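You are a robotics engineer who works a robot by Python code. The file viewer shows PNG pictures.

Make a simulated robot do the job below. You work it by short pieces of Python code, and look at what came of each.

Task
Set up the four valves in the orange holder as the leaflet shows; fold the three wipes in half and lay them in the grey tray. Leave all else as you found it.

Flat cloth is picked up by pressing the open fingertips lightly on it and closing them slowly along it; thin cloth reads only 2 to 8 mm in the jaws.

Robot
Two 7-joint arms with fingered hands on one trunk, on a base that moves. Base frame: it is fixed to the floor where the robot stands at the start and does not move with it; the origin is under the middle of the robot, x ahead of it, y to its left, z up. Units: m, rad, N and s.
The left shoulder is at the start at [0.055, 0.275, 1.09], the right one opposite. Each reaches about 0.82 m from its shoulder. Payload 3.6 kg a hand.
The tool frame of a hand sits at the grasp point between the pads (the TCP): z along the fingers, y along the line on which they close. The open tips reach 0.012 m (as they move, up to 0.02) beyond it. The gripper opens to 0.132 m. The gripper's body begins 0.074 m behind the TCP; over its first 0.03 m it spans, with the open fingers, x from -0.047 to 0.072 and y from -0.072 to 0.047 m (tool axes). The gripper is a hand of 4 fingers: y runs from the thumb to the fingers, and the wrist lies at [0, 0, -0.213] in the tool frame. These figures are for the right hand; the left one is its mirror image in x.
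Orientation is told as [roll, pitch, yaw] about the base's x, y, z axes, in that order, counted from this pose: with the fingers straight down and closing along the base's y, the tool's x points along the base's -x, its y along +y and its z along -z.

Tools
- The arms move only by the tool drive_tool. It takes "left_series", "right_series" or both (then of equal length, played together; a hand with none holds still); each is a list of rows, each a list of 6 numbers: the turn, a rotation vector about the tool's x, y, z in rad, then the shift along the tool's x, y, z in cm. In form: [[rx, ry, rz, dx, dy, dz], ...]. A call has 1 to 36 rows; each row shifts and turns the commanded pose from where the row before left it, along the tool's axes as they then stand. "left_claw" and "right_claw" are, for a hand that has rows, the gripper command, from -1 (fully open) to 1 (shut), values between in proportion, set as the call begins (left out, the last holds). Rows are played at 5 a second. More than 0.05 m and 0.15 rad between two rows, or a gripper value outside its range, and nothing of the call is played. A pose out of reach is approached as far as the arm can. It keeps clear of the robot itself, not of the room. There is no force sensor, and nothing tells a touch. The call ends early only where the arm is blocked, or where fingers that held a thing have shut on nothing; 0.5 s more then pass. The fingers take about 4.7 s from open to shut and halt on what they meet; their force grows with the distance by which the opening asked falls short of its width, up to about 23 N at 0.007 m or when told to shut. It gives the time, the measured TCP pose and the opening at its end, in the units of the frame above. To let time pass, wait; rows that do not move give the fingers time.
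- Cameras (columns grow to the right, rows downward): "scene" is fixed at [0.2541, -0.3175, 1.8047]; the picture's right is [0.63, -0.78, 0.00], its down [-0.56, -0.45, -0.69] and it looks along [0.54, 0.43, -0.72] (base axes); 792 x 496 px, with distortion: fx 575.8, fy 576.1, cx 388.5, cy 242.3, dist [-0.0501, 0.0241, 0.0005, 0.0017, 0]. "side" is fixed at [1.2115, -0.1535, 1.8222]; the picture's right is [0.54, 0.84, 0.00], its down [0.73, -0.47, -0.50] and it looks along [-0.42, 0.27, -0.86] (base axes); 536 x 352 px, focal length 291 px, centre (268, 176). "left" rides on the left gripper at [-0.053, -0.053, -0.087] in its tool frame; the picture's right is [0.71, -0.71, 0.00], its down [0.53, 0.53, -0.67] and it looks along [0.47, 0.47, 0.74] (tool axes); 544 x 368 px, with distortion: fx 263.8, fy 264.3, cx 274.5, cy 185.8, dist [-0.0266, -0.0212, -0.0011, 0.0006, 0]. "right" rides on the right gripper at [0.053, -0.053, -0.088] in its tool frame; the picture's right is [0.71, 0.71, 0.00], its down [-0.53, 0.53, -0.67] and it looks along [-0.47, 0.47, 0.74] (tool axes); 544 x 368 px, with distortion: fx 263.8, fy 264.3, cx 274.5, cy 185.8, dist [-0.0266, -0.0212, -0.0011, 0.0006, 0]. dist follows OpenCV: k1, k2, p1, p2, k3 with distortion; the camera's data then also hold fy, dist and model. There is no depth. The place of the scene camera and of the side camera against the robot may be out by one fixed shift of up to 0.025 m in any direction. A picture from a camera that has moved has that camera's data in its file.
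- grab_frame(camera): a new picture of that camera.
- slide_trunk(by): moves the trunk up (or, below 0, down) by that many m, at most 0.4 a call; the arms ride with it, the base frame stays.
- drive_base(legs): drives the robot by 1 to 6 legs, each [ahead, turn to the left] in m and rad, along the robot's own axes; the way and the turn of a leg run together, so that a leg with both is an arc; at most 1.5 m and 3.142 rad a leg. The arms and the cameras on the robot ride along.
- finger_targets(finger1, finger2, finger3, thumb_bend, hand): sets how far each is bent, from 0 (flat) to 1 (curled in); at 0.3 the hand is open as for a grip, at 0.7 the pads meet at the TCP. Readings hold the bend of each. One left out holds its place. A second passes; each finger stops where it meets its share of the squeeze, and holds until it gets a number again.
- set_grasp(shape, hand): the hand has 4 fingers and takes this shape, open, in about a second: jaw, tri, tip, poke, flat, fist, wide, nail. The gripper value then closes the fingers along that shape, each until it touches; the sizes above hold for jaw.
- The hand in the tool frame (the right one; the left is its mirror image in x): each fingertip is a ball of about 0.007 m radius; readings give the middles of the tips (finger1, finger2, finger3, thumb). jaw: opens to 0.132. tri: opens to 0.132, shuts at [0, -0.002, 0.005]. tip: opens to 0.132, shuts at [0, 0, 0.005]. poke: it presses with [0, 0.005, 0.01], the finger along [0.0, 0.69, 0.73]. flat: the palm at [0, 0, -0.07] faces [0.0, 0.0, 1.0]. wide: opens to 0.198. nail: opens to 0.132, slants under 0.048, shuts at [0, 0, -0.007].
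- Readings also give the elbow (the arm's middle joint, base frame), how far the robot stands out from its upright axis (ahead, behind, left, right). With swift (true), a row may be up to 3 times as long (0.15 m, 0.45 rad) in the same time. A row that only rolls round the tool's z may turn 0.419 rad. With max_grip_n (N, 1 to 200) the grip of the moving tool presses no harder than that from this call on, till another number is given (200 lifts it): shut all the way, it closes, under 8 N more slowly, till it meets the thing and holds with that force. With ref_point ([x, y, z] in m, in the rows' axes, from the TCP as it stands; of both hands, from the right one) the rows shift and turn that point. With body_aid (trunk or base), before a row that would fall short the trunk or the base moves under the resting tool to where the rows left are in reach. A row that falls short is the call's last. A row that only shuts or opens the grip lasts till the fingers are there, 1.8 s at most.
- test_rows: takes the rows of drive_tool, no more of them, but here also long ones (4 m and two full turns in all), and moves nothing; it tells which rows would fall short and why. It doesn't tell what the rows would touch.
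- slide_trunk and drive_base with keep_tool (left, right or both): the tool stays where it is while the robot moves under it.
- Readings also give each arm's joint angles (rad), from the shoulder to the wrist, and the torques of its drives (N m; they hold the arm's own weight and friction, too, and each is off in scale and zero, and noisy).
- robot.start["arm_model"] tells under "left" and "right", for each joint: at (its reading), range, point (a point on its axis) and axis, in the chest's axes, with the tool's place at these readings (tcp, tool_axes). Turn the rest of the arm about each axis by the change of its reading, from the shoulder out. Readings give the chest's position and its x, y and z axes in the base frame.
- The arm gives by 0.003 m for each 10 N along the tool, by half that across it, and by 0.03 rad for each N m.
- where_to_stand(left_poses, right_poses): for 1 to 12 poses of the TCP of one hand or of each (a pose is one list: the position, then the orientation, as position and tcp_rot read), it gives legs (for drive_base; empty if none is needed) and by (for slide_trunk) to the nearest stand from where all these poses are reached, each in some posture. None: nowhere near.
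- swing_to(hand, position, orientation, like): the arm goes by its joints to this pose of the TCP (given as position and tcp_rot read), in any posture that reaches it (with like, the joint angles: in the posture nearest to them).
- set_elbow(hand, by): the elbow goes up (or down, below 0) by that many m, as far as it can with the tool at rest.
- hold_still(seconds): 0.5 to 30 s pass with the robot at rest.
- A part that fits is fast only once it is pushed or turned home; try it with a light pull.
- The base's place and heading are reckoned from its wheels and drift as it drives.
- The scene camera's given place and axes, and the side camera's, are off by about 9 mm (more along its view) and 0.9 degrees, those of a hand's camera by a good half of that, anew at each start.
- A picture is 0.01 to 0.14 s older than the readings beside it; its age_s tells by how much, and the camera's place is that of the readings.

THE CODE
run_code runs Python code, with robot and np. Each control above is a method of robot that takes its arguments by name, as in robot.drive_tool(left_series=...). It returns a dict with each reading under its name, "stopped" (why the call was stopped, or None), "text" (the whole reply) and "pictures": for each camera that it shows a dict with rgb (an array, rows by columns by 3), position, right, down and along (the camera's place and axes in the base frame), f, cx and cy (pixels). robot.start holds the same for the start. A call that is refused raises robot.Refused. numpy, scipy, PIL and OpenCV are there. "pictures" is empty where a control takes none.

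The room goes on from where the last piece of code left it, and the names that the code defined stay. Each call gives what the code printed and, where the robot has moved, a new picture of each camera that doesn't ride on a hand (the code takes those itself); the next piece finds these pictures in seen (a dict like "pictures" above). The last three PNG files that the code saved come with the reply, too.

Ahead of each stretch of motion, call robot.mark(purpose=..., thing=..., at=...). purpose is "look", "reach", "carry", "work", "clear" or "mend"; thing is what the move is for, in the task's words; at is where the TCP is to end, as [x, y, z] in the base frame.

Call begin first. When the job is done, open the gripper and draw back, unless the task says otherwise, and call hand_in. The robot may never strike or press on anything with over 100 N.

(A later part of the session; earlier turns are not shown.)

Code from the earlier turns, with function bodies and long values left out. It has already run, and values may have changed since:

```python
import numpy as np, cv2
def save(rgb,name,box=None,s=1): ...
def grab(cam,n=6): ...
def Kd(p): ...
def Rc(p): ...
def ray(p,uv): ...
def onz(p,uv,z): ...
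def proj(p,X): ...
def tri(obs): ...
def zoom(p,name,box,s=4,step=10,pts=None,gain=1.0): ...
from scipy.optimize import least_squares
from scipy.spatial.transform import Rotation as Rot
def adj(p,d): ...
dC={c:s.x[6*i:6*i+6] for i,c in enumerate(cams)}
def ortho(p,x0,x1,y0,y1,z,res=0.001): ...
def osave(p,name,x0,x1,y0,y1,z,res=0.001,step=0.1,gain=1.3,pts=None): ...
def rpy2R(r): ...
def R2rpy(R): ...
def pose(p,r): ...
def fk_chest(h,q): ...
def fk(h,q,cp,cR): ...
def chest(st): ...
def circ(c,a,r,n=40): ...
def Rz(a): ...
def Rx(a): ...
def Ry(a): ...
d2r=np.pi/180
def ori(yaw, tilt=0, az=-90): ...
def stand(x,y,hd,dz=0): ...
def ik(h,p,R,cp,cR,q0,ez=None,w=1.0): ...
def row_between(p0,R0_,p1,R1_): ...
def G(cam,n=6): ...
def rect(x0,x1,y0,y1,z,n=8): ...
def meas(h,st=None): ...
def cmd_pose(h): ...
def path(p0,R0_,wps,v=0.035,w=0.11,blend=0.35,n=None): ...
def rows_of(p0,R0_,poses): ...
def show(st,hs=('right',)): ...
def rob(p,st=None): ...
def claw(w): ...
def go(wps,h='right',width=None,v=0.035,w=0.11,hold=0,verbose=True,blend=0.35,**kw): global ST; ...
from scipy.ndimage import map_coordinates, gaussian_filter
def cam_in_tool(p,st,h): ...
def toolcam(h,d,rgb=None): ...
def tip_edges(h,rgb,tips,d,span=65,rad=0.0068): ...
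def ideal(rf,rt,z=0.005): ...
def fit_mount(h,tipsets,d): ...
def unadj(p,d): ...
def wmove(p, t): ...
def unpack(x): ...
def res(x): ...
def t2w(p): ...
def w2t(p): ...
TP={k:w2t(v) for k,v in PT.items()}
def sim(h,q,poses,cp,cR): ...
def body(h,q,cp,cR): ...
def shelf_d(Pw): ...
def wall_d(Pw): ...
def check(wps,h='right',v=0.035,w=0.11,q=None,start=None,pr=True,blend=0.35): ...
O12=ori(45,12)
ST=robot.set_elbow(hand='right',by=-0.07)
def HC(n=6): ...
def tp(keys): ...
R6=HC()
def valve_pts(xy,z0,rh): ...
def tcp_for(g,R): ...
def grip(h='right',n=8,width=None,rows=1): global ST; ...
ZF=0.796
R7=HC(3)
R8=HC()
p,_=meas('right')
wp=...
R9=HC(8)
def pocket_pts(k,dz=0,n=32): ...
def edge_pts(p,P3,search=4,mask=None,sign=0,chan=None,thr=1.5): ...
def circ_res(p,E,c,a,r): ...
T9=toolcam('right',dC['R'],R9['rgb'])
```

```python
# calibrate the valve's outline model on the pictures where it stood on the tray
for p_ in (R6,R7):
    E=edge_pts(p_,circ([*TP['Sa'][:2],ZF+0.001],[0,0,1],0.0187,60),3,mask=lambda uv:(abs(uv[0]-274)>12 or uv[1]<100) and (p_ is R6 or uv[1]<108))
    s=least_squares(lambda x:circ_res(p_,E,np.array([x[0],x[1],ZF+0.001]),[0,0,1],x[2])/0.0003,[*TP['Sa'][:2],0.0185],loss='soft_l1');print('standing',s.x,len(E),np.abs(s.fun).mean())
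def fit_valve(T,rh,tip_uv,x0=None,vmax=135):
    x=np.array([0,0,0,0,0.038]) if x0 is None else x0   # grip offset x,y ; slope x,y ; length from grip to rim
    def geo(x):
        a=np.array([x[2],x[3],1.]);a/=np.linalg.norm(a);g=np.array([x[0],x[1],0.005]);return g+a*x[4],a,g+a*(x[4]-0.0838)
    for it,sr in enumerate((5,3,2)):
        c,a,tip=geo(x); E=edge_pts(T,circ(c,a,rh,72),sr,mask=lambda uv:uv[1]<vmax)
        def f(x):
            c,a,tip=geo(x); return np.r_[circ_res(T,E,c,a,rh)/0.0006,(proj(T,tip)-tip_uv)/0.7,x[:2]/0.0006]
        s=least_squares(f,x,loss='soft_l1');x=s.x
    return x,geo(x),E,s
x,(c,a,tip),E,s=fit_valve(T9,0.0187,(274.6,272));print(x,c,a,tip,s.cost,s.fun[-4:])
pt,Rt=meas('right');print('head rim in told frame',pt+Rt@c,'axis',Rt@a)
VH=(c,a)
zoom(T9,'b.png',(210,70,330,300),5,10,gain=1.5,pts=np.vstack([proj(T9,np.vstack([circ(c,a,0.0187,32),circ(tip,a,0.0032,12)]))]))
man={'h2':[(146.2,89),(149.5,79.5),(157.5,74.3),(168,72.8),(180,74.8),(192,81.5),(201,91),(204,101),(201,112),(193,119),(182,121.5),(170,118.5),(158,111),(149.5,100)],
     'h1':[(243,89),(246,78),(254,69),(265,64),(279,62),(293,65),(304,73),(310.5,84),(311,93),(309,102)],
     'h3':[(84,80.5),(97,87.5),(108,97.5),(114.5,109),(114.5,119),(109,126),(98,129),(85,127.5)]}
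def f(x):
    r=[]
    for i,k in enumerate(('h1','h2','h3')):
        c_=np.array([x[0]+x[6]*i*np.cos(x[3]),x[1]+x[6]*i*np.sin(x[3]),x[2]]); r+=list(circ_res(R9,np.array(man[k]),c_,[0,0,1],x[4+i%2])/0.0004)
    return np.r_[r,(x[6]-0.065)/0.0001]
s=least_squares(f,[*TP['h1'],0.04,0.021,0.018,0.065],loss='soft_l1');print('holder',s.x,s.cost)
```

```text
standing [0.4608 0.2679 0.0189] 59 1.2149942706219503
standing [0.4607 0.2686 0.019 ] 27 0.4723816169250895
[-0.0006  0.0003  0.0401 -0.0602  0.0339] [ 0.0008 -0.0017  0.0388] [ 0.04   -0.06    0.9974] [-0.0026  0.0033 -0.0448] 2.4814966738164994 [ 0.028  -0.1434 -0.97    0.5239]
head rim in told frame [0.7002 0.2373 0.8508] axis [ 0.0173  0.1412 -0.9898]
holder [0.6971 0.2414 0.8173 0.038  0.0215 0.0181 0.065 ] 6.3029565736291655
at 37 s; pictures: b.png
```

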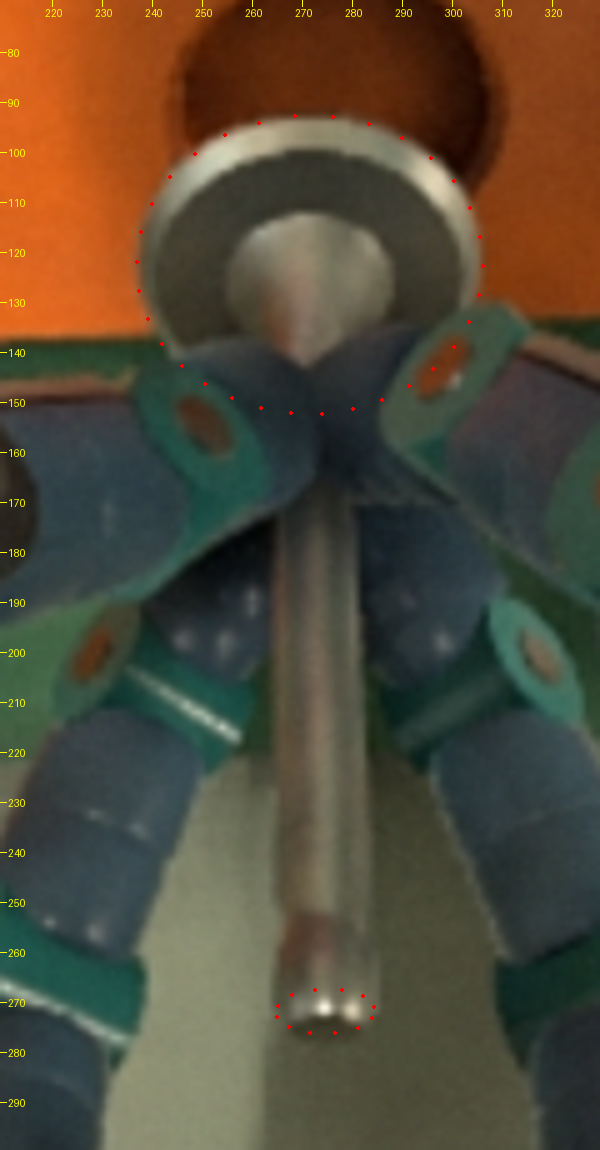

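```python
x,(c,a,tip),E,s=fit_valve(T9,0.019,(274.6,272));print(x,c,a,s.cost); VH=(c,a)
HP={k:np.array([0.6971+0.065*i*np.cos(0.038),0.2414+0.065*i*np.sin(0.038),0.8173]) for i,k in enumerate(('h1','h2','h3','h4'))}
def upright(Rt,a,keep=0.0):
    """hand orientation that brings the held axis a (tool frame) to vertical"""
    aw=Rt@a; rv=np.cross(aw,[0,0,-1.]); n=np.linalg.norm(rv); ang=max(0,np.arcsin(n)-keep*d2r)
    return Rot.from_rotvec(rv/n*ang).as_matrix()@Rt
pt,Rt=meas('right'); Ru=upright(Rt,a,1.0); print('hand axis',Ru[:,2])
wp=[(HP['h1']+[0,0,0.005]-Ru@c,Ru)]
check(wp,v=0.012); go(wp,v=0.012)
R10=HC(8); T10=toolcam('right',dC['R'],R10['rgb'])
def hp_pts(k,dz=0,n=32,dr=0): return circ(HP[k]+[0,0,dz],[0,0,1],(0.0215 if k in('h1','h3') else 0.0181)+dr,n)
zoom(R10,'a.png',(110,50,350,290),4.6,10,gain=1.5,pts=np.vstack([proj(R10,np.vstack([hp_pts('h1'),hp_pts('h2')])),proj(T10,circ(tip,a,0.0032,12))]))
```

```text
[-0.0014  0.0011  0.0499 -0.0694  0.0349] [ 0.0003 -0.0013  0.0397] [ 0.0497 -0.0692  0.9964] 6.927923481375448
hand axis [-0.0114  0.1013 -0.9948]
4 rows; clearances {('wrist', 'shelf'): (0.0152, 3), ('neck', 'shelf'): (0.0324, 1)}
 end q [-0.2   1.53  0.3   1.73  1.55 -1.52 -0.69] elbow [ 0.6961 -0.0721  1.0599] max j4 1.81 max j2 1.53
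4 rows; err mm [0.  0.2 0.1]
t 38.5 stopped None chest z 1.0664
right pos [0.6969, 0.2387, 0.862] rot [0.082, -0.064, 0.782] w 0.0021 elbow [0.696, -0.0728, 1.058] q [-0.201, 1.527, 0.314, 1.738, 1.55, -1.527, -0.695]
at 38 s; pictures: scene, side, a.png
```

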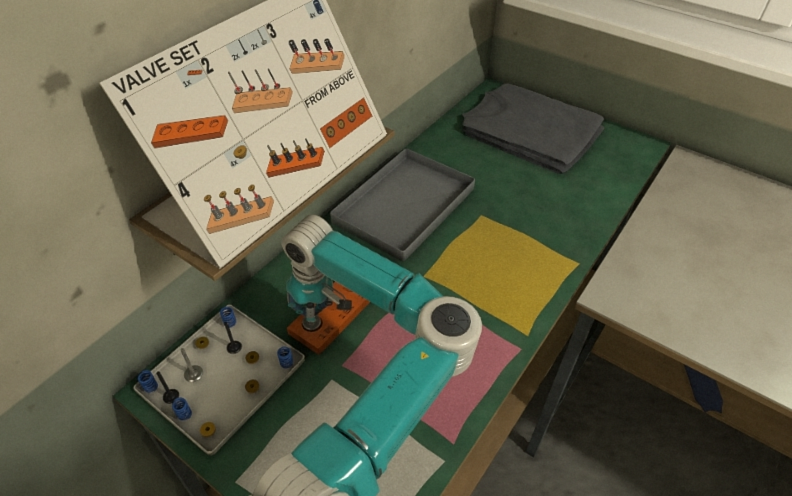

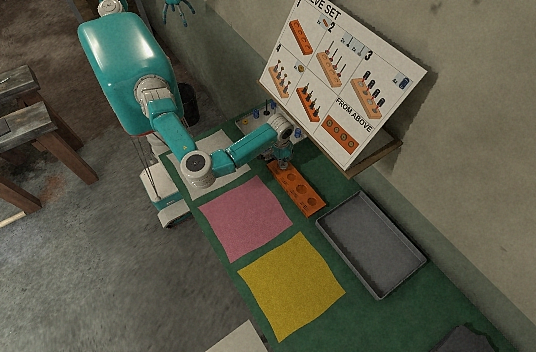

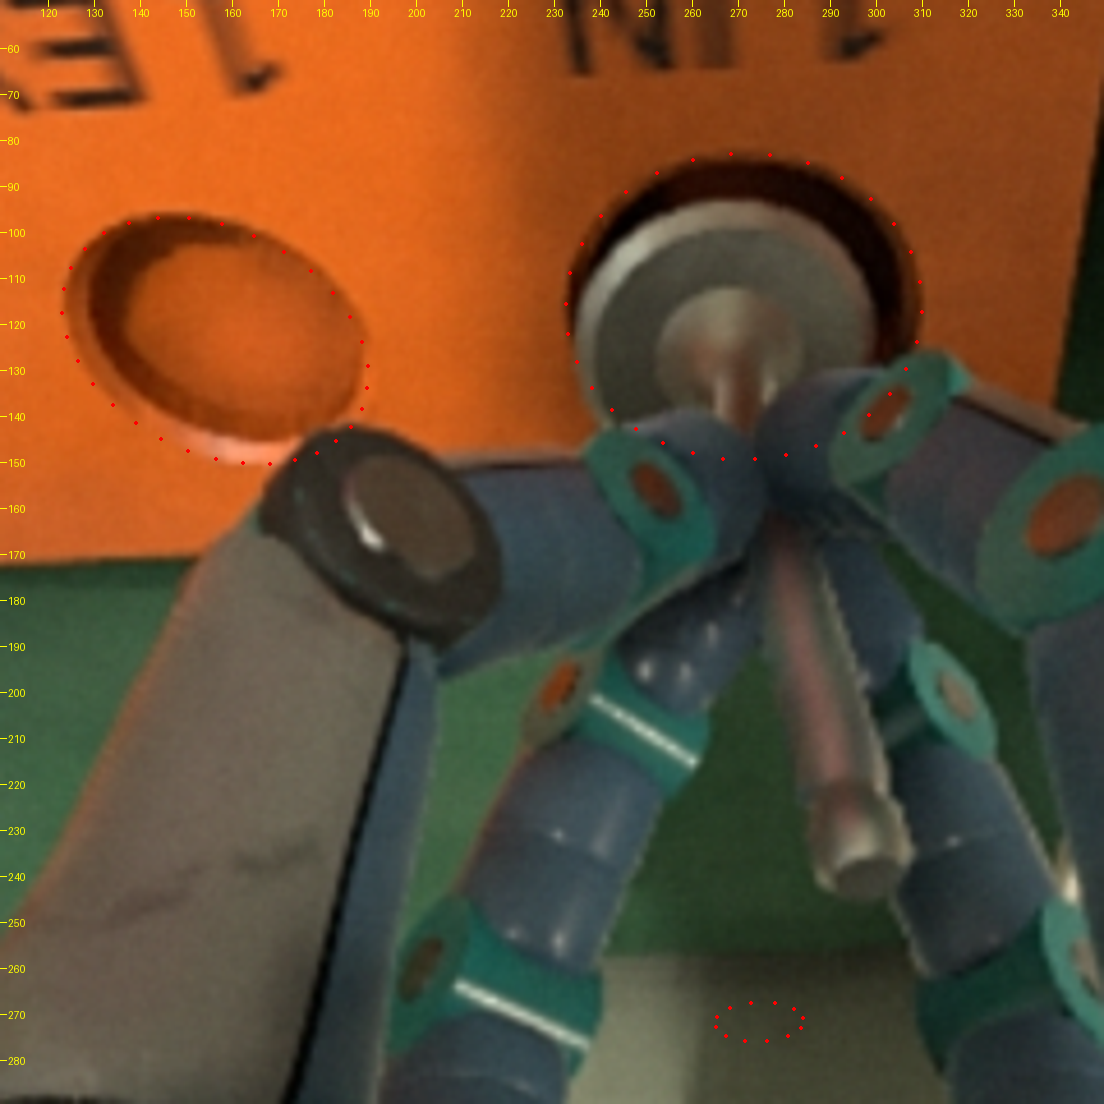

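```python
def fit_valve(T,rh,tip_uv,x0=None,vmax=135,sg=0.0015):
    x=np.array([0,0,0,0,0.038]) if x0 is None else np.array(x0,float)
    def geo(x):
        a=np.array([x[2],x[3],1.]);a/=np.linalg.norm(a);g=np.array([x[0],x[1],0.005]);return g+a*x[4],a,g+a*(x[4]-0.0838)
    for it,sr in enumerate((6,4,2)):
        c,a,tip=geo(x); E=edge_pts(T,circ(c,a,rh,72),sr,mask=lambda uv:uv[1]<vmax)
        def f(x):
            c,a,tip=geo(x); return np.r_[circ_res(T,E,c,a,rh)/0.0006,(proj(T,tip)-tip_uv)/0.7,x[:2]/sg]
        s=least_squares(f,x,loss='soft_l1');x=s.x
    return x,geo(x),E,s
print(ST['right_fingertips'],ST['right_bend'])
E=np.array([(234.5,125),(235.5,114),(241,104),(252,96),(267,92.8),(282,95),(293,103),(299,113),(300,121),(237,138)])
def geo(x):
    a=np.array([x[2],x[3],1.]);a/=np.linalg.norm(a);g=np.array([x[0],x[1],0.005]);return g+a*x[4],a,g+a*(x[4]-0.0838)
def f(x):
    c,a,tip=geo(x); return np.r_[circ_res(T10,E,c,a,0.019)/0.0003,(proj(T10,tip)-(297.7,239.5))/0.7,x[:2]/0.003]
s=least_squares(f,[0,0,0,0,0.04]);x=s.x;c,a,tip=geo(x);print(x,s.cost)
pt,Rt=meas('right');print('head rim',pt+Rt@c,'axis',Rt@a,'pocket',HP['h1'])
R10b=HC(4);S10=G('scene',8)
zoom(R10b,'a.png',(200,70,350,290),5,10,gain=1.6,pts=proj(T10,np.vstack([circ(c,a,0.019,32),circ(tip,a,0.0032,12)])))
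zoom(S10,'b.png',(280,280,350,345),14,10,gain=1.3)
```

```text
[[0.01, -0.0003, 0.0072], [-0.0001, 0.007, 0.0054], [-0.0036, 0.0003, 0.0044], [0.0005, -0.0074, 0.0048]] [0.67, 0.7, 0.71, 0.69]
[ 0.0019  0.0015 -0.1389 -0.0526  0.041 ] 2.823528523511936
head rim [0.6995 0.2456 0.8168] axis [ 0.1217  0.1619 -0.9793] pocket [0.6971 0.2414 0.8173]
at 38 s; pictures: a.png, b.png
```

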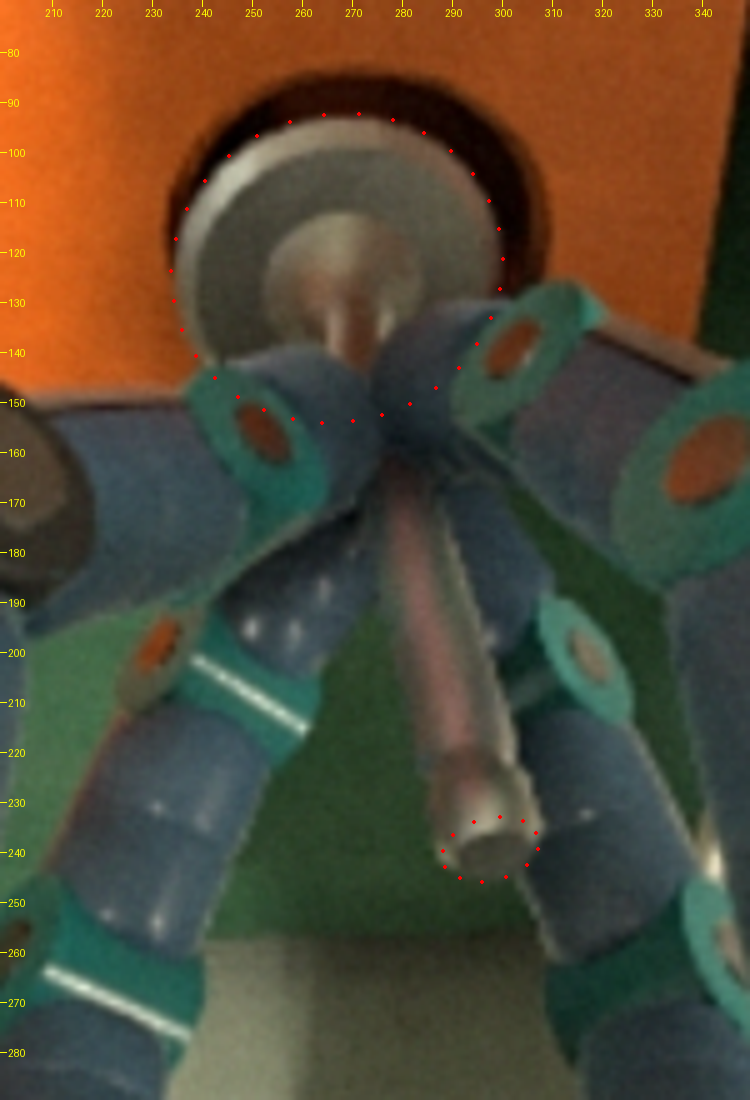

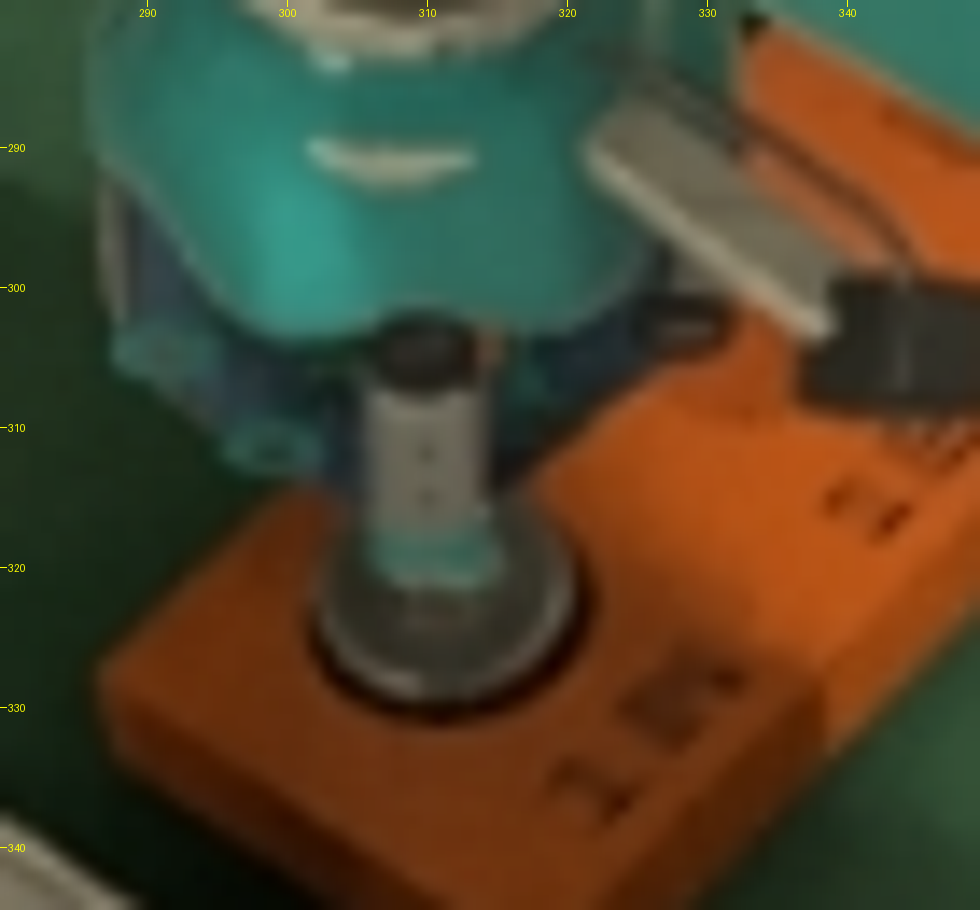

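```python
pt,Rt=meas('right')
wp=[(pt+[-0.0022,-0.0038,0],Rt,0.003),(pt+[-0.0022,-0.0038,-0.0025],Rt,0.003)]
go(wp)
R11=HC(3)
grip(width=0.022,n=8)
R12=HC(8)
def vpts(k,rh,dz=-0.0075,xy=None):
    c=HP[k][:2] if xy is None else xy
    return np.vstack([circ([*c,HP[k][2]+dz+0.001],[0,0,1],rh,24),circ([*c,HP[k][2]+dz+0.085],[0,0,1],0.0032,10)])
zoom(R11,'a.png',(200,70,350,300),4.5,10,gain=1.6,pts=proj(R11,hp_pts('h1')))
zoom(R12,'b.png',(200,70,350,300),4.5,10,gain=1.6,pts=proj(R12,vpts('h1',0.019)))
```

```text
4 rows; err mm [-0.1 -0.2 -0.1]
t 39.8 stopped None chest z 1.0664
right pos [0.6946, 0.2347, 0.8594] rot [0.082, -0.066, 0.782] w 0.0021 elbow [0.6961, -0.0769, 1.0559] q [-0.225, 1.515, 0.337, 1.758, 1.541, -1.527, -0.686]
grip: t 41.0 None w 0.0219 [[0.0186, 0.0001, 0.0048], [-0.0008, 0.0167, 0.0051], [-0.0171, -0.0006, 0.0048], [-0.0001, -0.0174, 0.0056]] pos [0.6946, 0.2346, 0.8594]
at 41 s; pictures: scene, side, a.png, b.png
```

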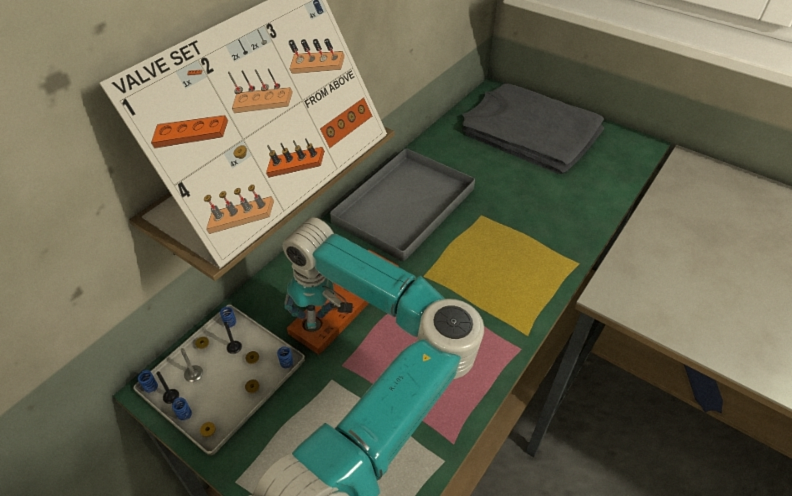

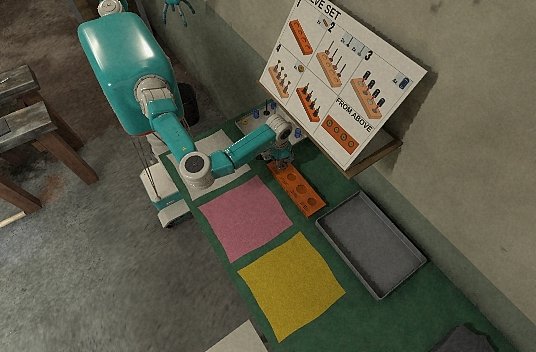

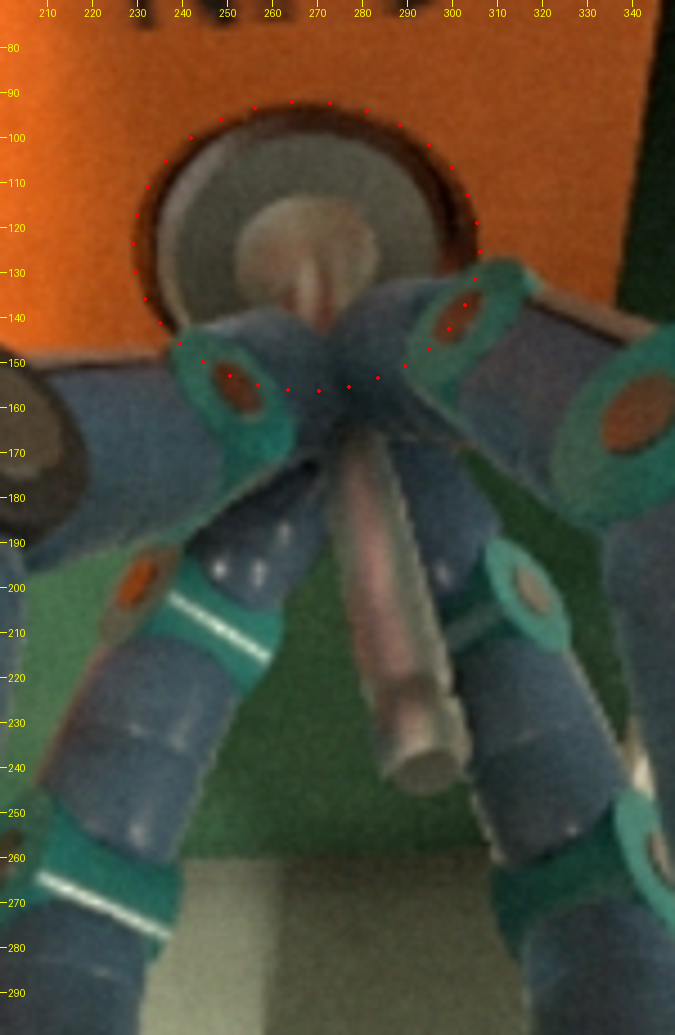

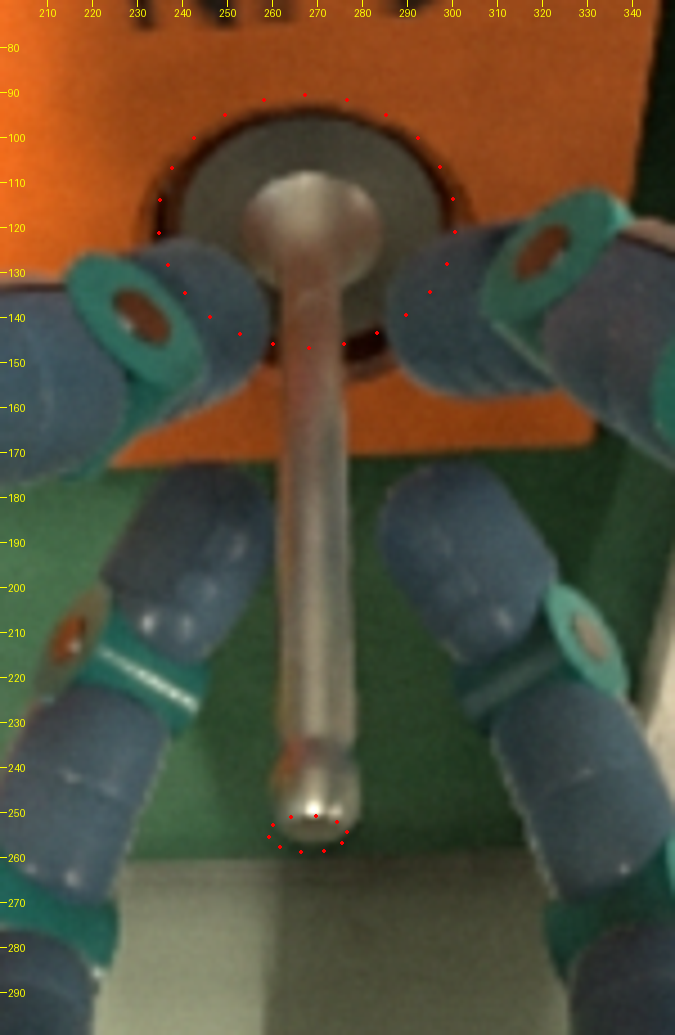

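```python
O6=ori(45,6)
robot.mark(purpose='reach',thing='black valve',at=[0.565,0.335,0.833])
pt,Rt=meas('right')
g=tcp_for([*TP['Bb'][:2],ZF+0.032],O6)
wp=[(pt+[0.001,-0.012,0.002],Rt,0.008),([0.69,0.185,0.875],ori(45,9),0.025),([0.56,0.19,0.872],ori(45,9)),([0.548,0.245,0.848],O6,0.03),([g[0],0.30,0.838],O6,0.025),(g,O6,0.015)]
q,_=check(wp)
```

```text
17 rows; clearances {('wrist', 'shelf'): (0.018, 9), ('fore', 'shelf'): (0.0271, 11)}
 end q [ 0.57  1.34 -0.41  1.8   1.37 -1.59 -0.31] elbow [0.6713 0.0453 1.017 ] max j4 2.26 max j2 1.67
at 41 s; pictures: none, as the robot has not moved
```

```python
robot.mark(purpose='clear',thing='silver valve',at=[0.69,0.185,0.875])
go(wp[:2],width=0.04)
robot.mark(purpose='reach',thing='black valve',at=[float(v) for v in g])
go(wp[2:])
R13=HC(6)
zoom(R13,'a.png',(170,40,380,320),4,20,gain=1.8,pts=proj(R13,valve_pts(TP['Bb'][:2],ZF,0.0155)))
```

```text
5 rows; err mm [ 0.5 -0.5  0.2]
t 42.3 stopped None chest z 1.0664
right pos [0.6905, 0.1845, 0.8752] rot [0.112, -0.11, 0.778] w 0.0393 elbow [0.689, -0.133, 1.029] q [-0.485, 1.354, 0.703, 1.941, 1.482, -1.623, -0.689]
14 rows; err mm [-0.5  1.1 -1.1]
t 45.4 stopped None chest z 1.0663
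right pos [0.5644, 0.3364, 0.8319] rot [0.075, -0.075, 0.782] w 0.0393 elbow [0.6709, 0.0459, 1.016] q [0.571, 1.333, -0.405, 1.801, 1.368, -1.593, -0.307]
at 45 s; pictures: scene, side, a.png
```

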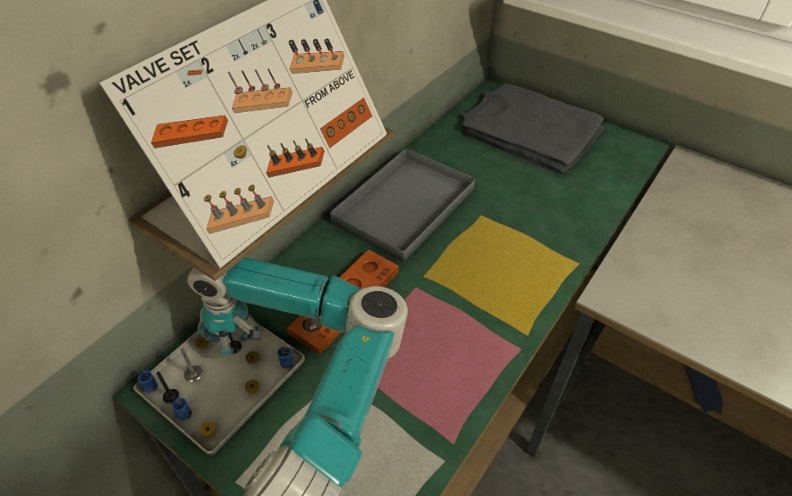

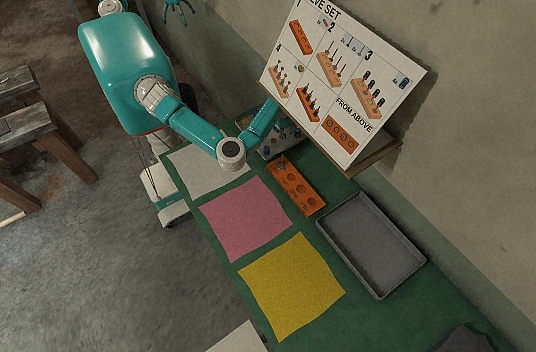

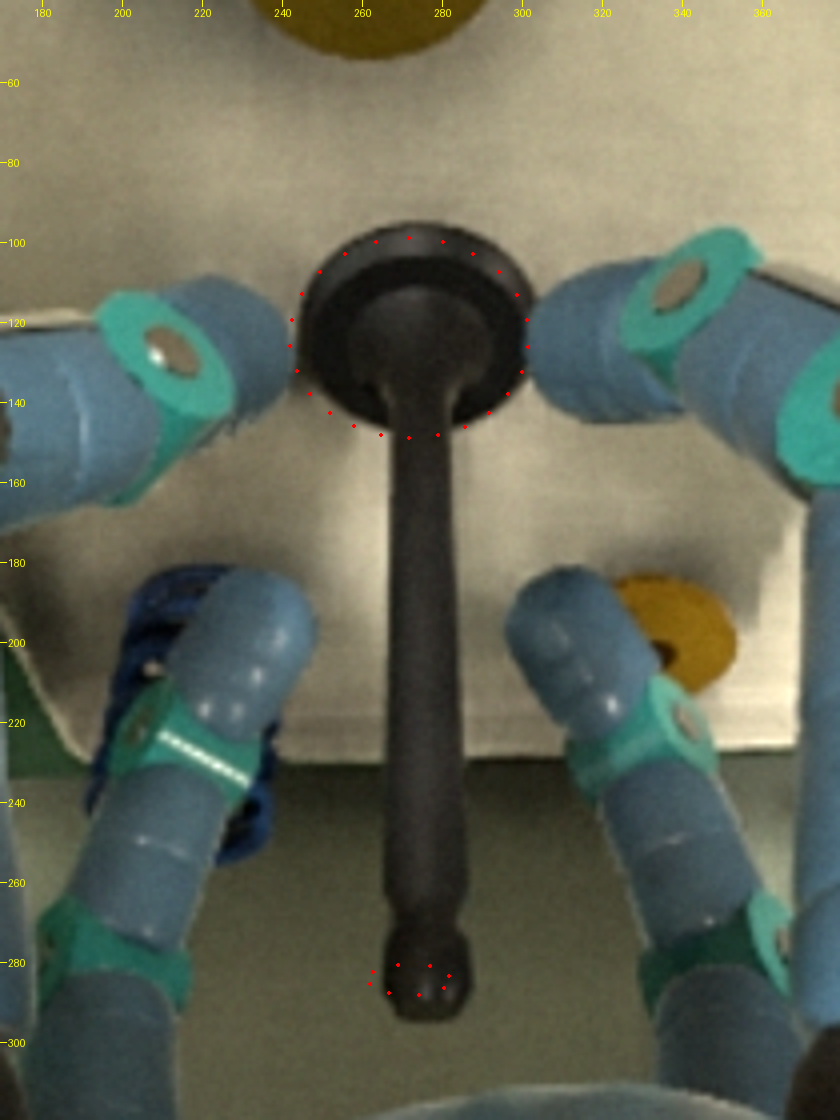

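```python
def fit_standing(p,xy,z0,rh,tip_uv,vmax=125):
    x=np.array([*xy,z0])
    for sr in (6,3):
        E=edge_pts(p,circ([x[0],x[1],x[2]+0.001],[0,0,1],rh,72),sr,mask=lambda uv:uv[1]<vmax)
        s=least_squares(lambda x:np.r_[circ_res(p,E,np.array([x[0],x[1],x[2]+0.001]),[0,0,1],rh)/0.001,(proj(p,[x[0],x[1],x[2]+0.085])-tip_uv)/0.7],x,loss='soft_l1');x=s.x
    return x,s.cost
xb,cst=fit_standing(R13,TP['Bb'][:2],ZF,0.0157,(276.5,290),112);print(xb,cst)
g=tcp_for([xb[0],xb[1],xb[2]+0.031],O6); print(g-meas('right')[0])
assert np.linalg.norm(g-meas('right')[0])<0.008
go([(g,O6)],width=0.0,hold=7,max_grip_n=4)
print(ST['right_fingertips'])
R14=HC(4);zoom(R14,'a.png',(170,40,380,320),4,20,gain=1.8)
```

```text
[0.5635 0.3331 0.7987] 0.22737139634051662
[-0.0009 -0.0038  0.0028]
9 rows; err mm [ 0.1 -0.2 -0. ]
t 47.4 stopped None chest z 1.0663
right pos [0.5636, 0.3324, 0.8347] rot [0.075, -0.075, 0.782] w 0.0 elbow [0.673, 0.042, 1.0191] q [0.56, 1.347, -0.394, 1.82, 1.375, -1.592, -0.297]
[[0.007, 0.0, 0.0069], [0.0001, 0.0097, 0.0066], [-0.0079, 0.0005, 0.007], [-0.0002, -0.0061, 0.0043]]
at 47 s; pictures: scene, side, a.png
```

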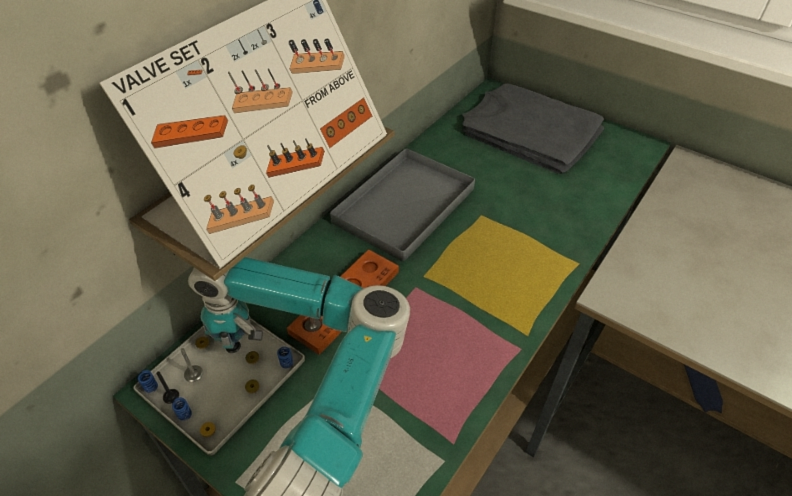

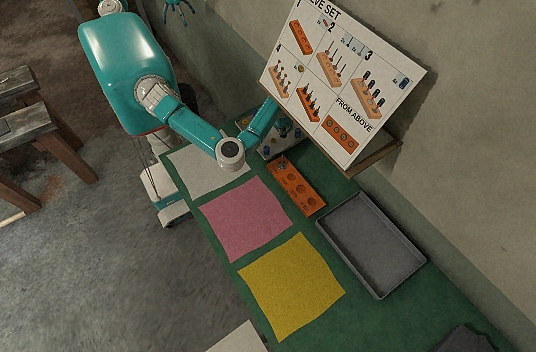

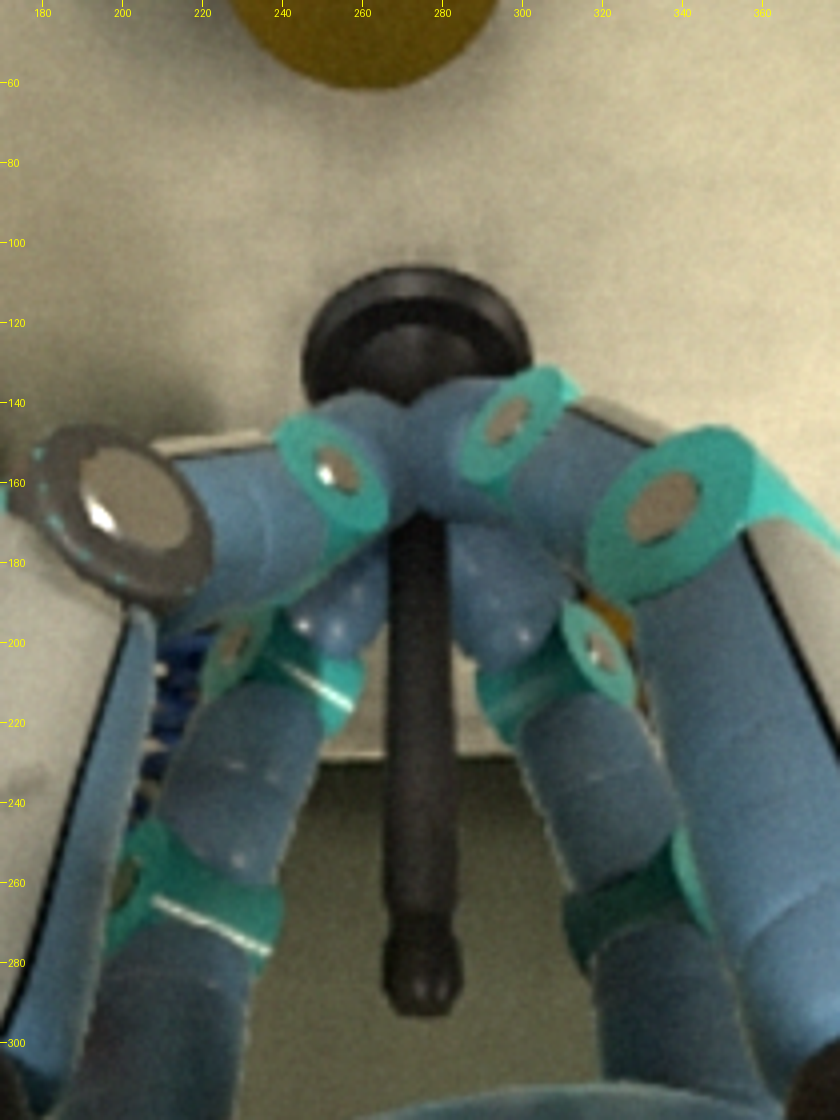

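```python
O9=ori(45,9)
robot.mark(purpose='carry',thing='black valve',at=[0.762,0.241,0.846])
pt,Rt=meas('right')
wp=[(pt+[0,-0.002,0.017],O6,0.012),([0.55,0.255,0.853],O6,0.03),([0.555,0.19,0.872],O9),([0.745,0.18,0.877],O9),([HP['h2'][0],HP['h2'][1]-0.012,0.875],O9,0.025)]
check(wp);go(wp)
R15=HC(8);T15=toolcam('right',dC['R'],R15['rgb'])
zoom(R15,'a.png',(110,40,440,310),3.8,10,gain=1.5,pts=proj(R15,np.vstack([hp_pts('h1'),hp_pts('h2'),hp_pts('h3'),vpts('h1',0.019)[24:]])))
```

```text
17 rows; clearances {('wrist', 'shelf'): (0.0107, 5), ('fore', 'shelf'): (0.0176, 3), ('neck', 'shelf'): (0.0364, 16)}
 end q [-0.29  1.54  0.41  1.54  1.58 -1.48 -0.91] elbow [ 0.696  -0.0825  1.0658] max j4 2.26 max j2 1.65
17 rows; err mm [0.3 0.4 1.3]
t 51.3 stopped None chest z 1.0657
right pos [0.7624, 0.2323, 0.8763] rot [0.108, -0.112, 0.777] w 0.0 elbow [0.696, -0.082, 1.0571] q [-0.258, 1.51, 0.429, 1.548, 1.541, -1.532, -0.911]
at 51 s; pictures: scene, side, a.png
```

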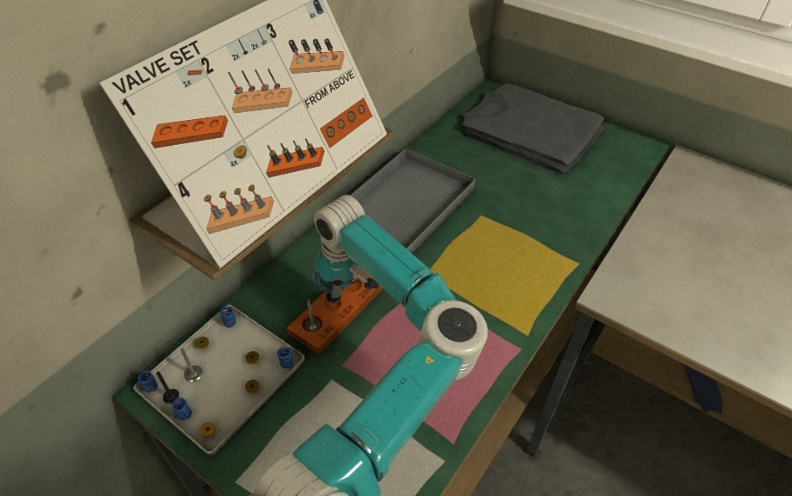

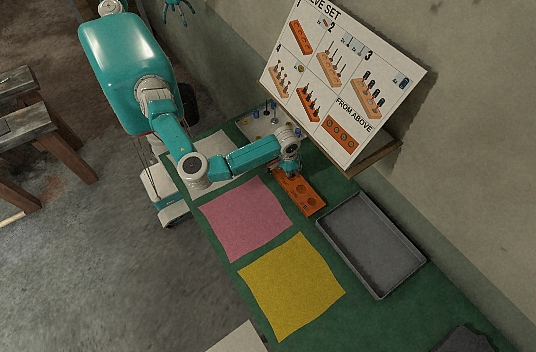

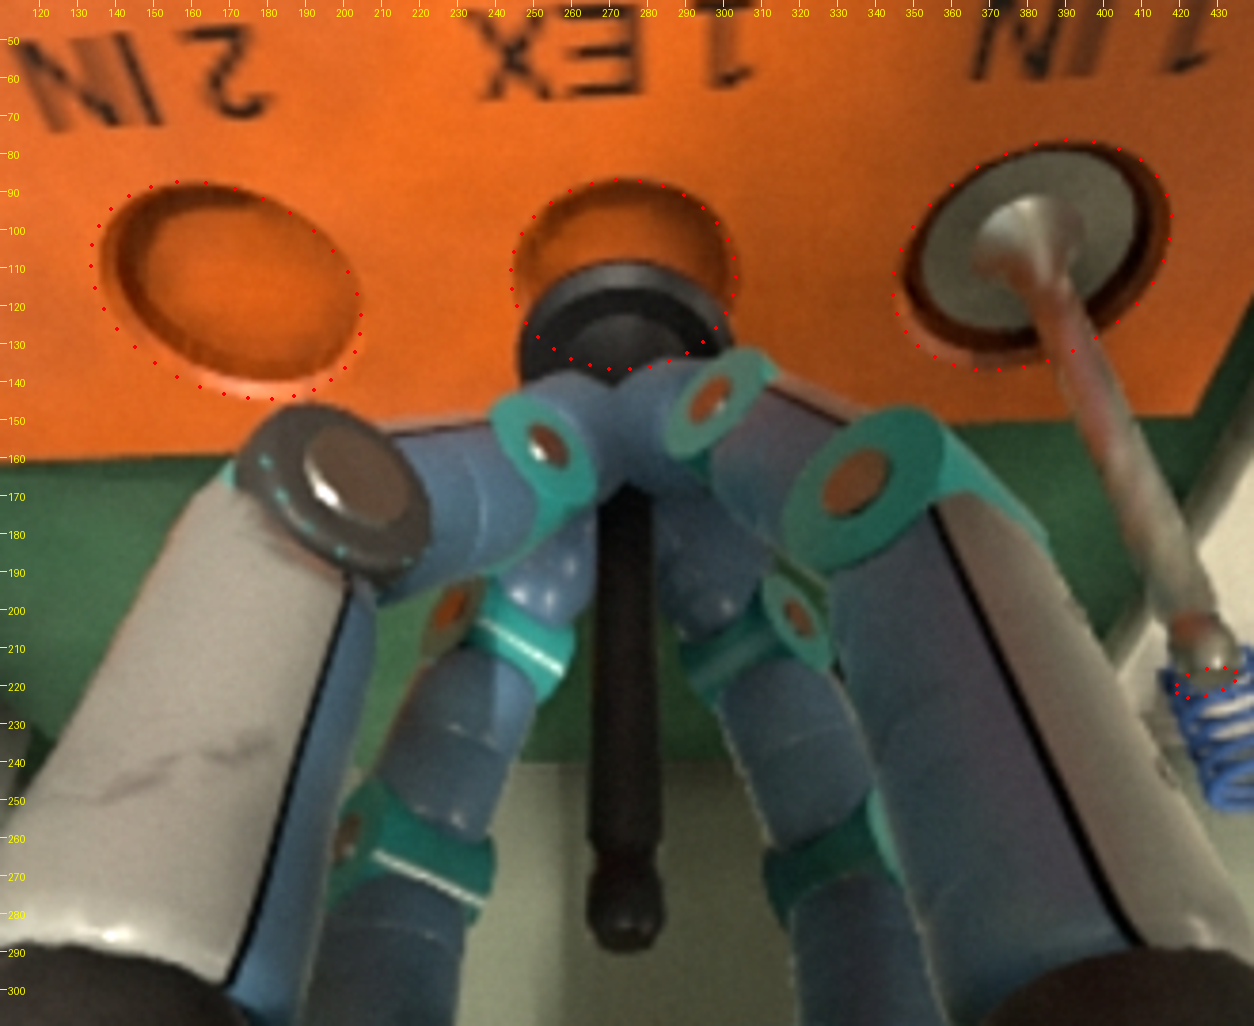

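```python
x,(c,a,tip),E,s=fit_valve(T15,0.0157,(274.3,286.5),x0=[0,0,0,0,0.031],vmax=132,sg=0.001);print(x,c,a,s.cost)
pt,Rt=meas('right');print('head',pt+Rt@c,'axis',Rt@a)
Ru=upright(Rt,a,1.0); print('hand axis',Ru[:,2])
tgt=HP['h2']+[-0.0002,0.0007,-0.001]
wp=[(tgt+[0,0,0.007]-Ru@c,Ru,0.012),(tgt+[0,0,-0.006]-Ru@c,Ru,0.005)]
check(wp)
zoom(T15,'a.png',(210,70,330,310),4.5,10,gain=1.8,pts=np.vstack([proj(T15,np.vstack([circ(c,a,0.0157,32),circ(tip,a,0.0032,12)]))]))
```

```text
[ 0.0001  0.0007 -0.0063  0.0101  0.0268] [-0.0001  0.001   0.0318] [-0.0063  0.0101  0.9999] 4.442371417978924
head [0.7619 0.2379 0.845 ] axis [ 0.001   0.1663 -0.9861]
hand axis [ 0.0028  0.0058 -1.    ]
7 rows; clearances {('wrist', 'shelf'): (0.0097, 1), ('fore', 'shelf'): (0.0308, 3), ('neck', 'shelf'): (0.0317, 1)}
 end q [ 0.07  1.54  0.01  1.42  1.53 -1.57 -0.92] elbow [ 0.6945 -0.039   1.0547] max j4 1.54 max j2 1.56
at 51 s; pictures: a.png
```

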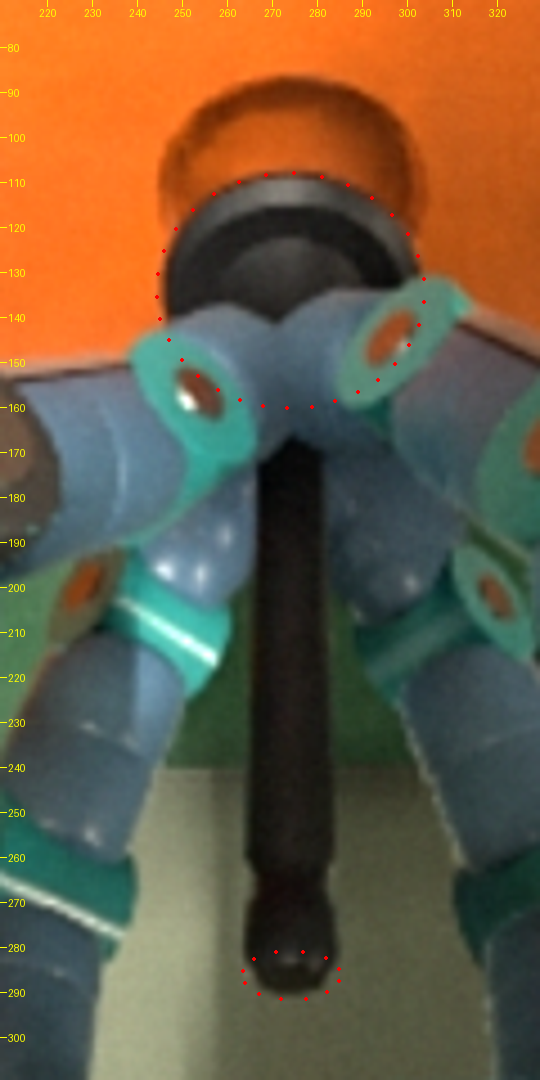

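```python
x,(c,a,tip),E,s=fit_valve(T15,0.015,(274.3,286.5),x0=[0,0,0,0,0.029],vmax=132,sg=0.001);print(x,c,a,s.cost)
Ru=upright(Rt,a,3.5); print('hand axis',Ru[:,2])
wp=[(tgt+[0,0,0.006]-Ru@c,Ru,0.012),(tgt+[0,0,-0.0055]-Ru@c,Ru,0.005)]
check(wp);go(wp)
R16=HC(3)
grip(width=0.024,n=4)
R17=HC(8)
zoom(R16,'a.png',(200,70,350,320),4,10,gain=1.7,pts=proj(R16,hp_pts('h2')))
zoom(R17,'b.png',(200,70,350,320),4,10,gain=1.7,pts=proj(R17,vpts('h2',0.015,-0.009)))
```

```text
[ 0.0005  0.0004  0.0071 -0.0018  0.027 ] [0.0007 0.0003 0.032 ] [ 0.0071 -0.0018  1.    ] 0.9223614364755675
hand axis [ 0.0037  0.0674 -0.9977]
7 rows; clearances {('wrist', 'shelf'): (0.0149, 1), ('neck', 'shelf'): (0.0347, 0)}
 end q [-0.04  1.53  0.12  1.47  1.53 -1.51 -0.91] elbow [ 0.6955 -0.0534  1.0536] max j4 1.54 max j2 1.55
7 rows; err mm [-0.4 -0.5  1.9]
t 52.8 stopped None chest z 1.0658
right pos [0.7621, 0.2422, 0.8447] rot [0.046, -0.051, 0.787] w 0.0 elbow [0.6959, -0.0539, 1.0539] q [-0.052, 1.529, 0.141, 1.47, 1.534, -1.524, -0.918]
grip: t 54.0 None w 0.0232 [[0.0187, 0.0001, 0.007], [-0.0006, 0.0186, 0.0059], [-0.0191, 0.0002, 0.0045], [-0.0007, -0.019, 0.0051]] pos [0.7621, 0.2428, 0.8429]
at 54 s; pictures: scene, side, a.png, b.png
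```

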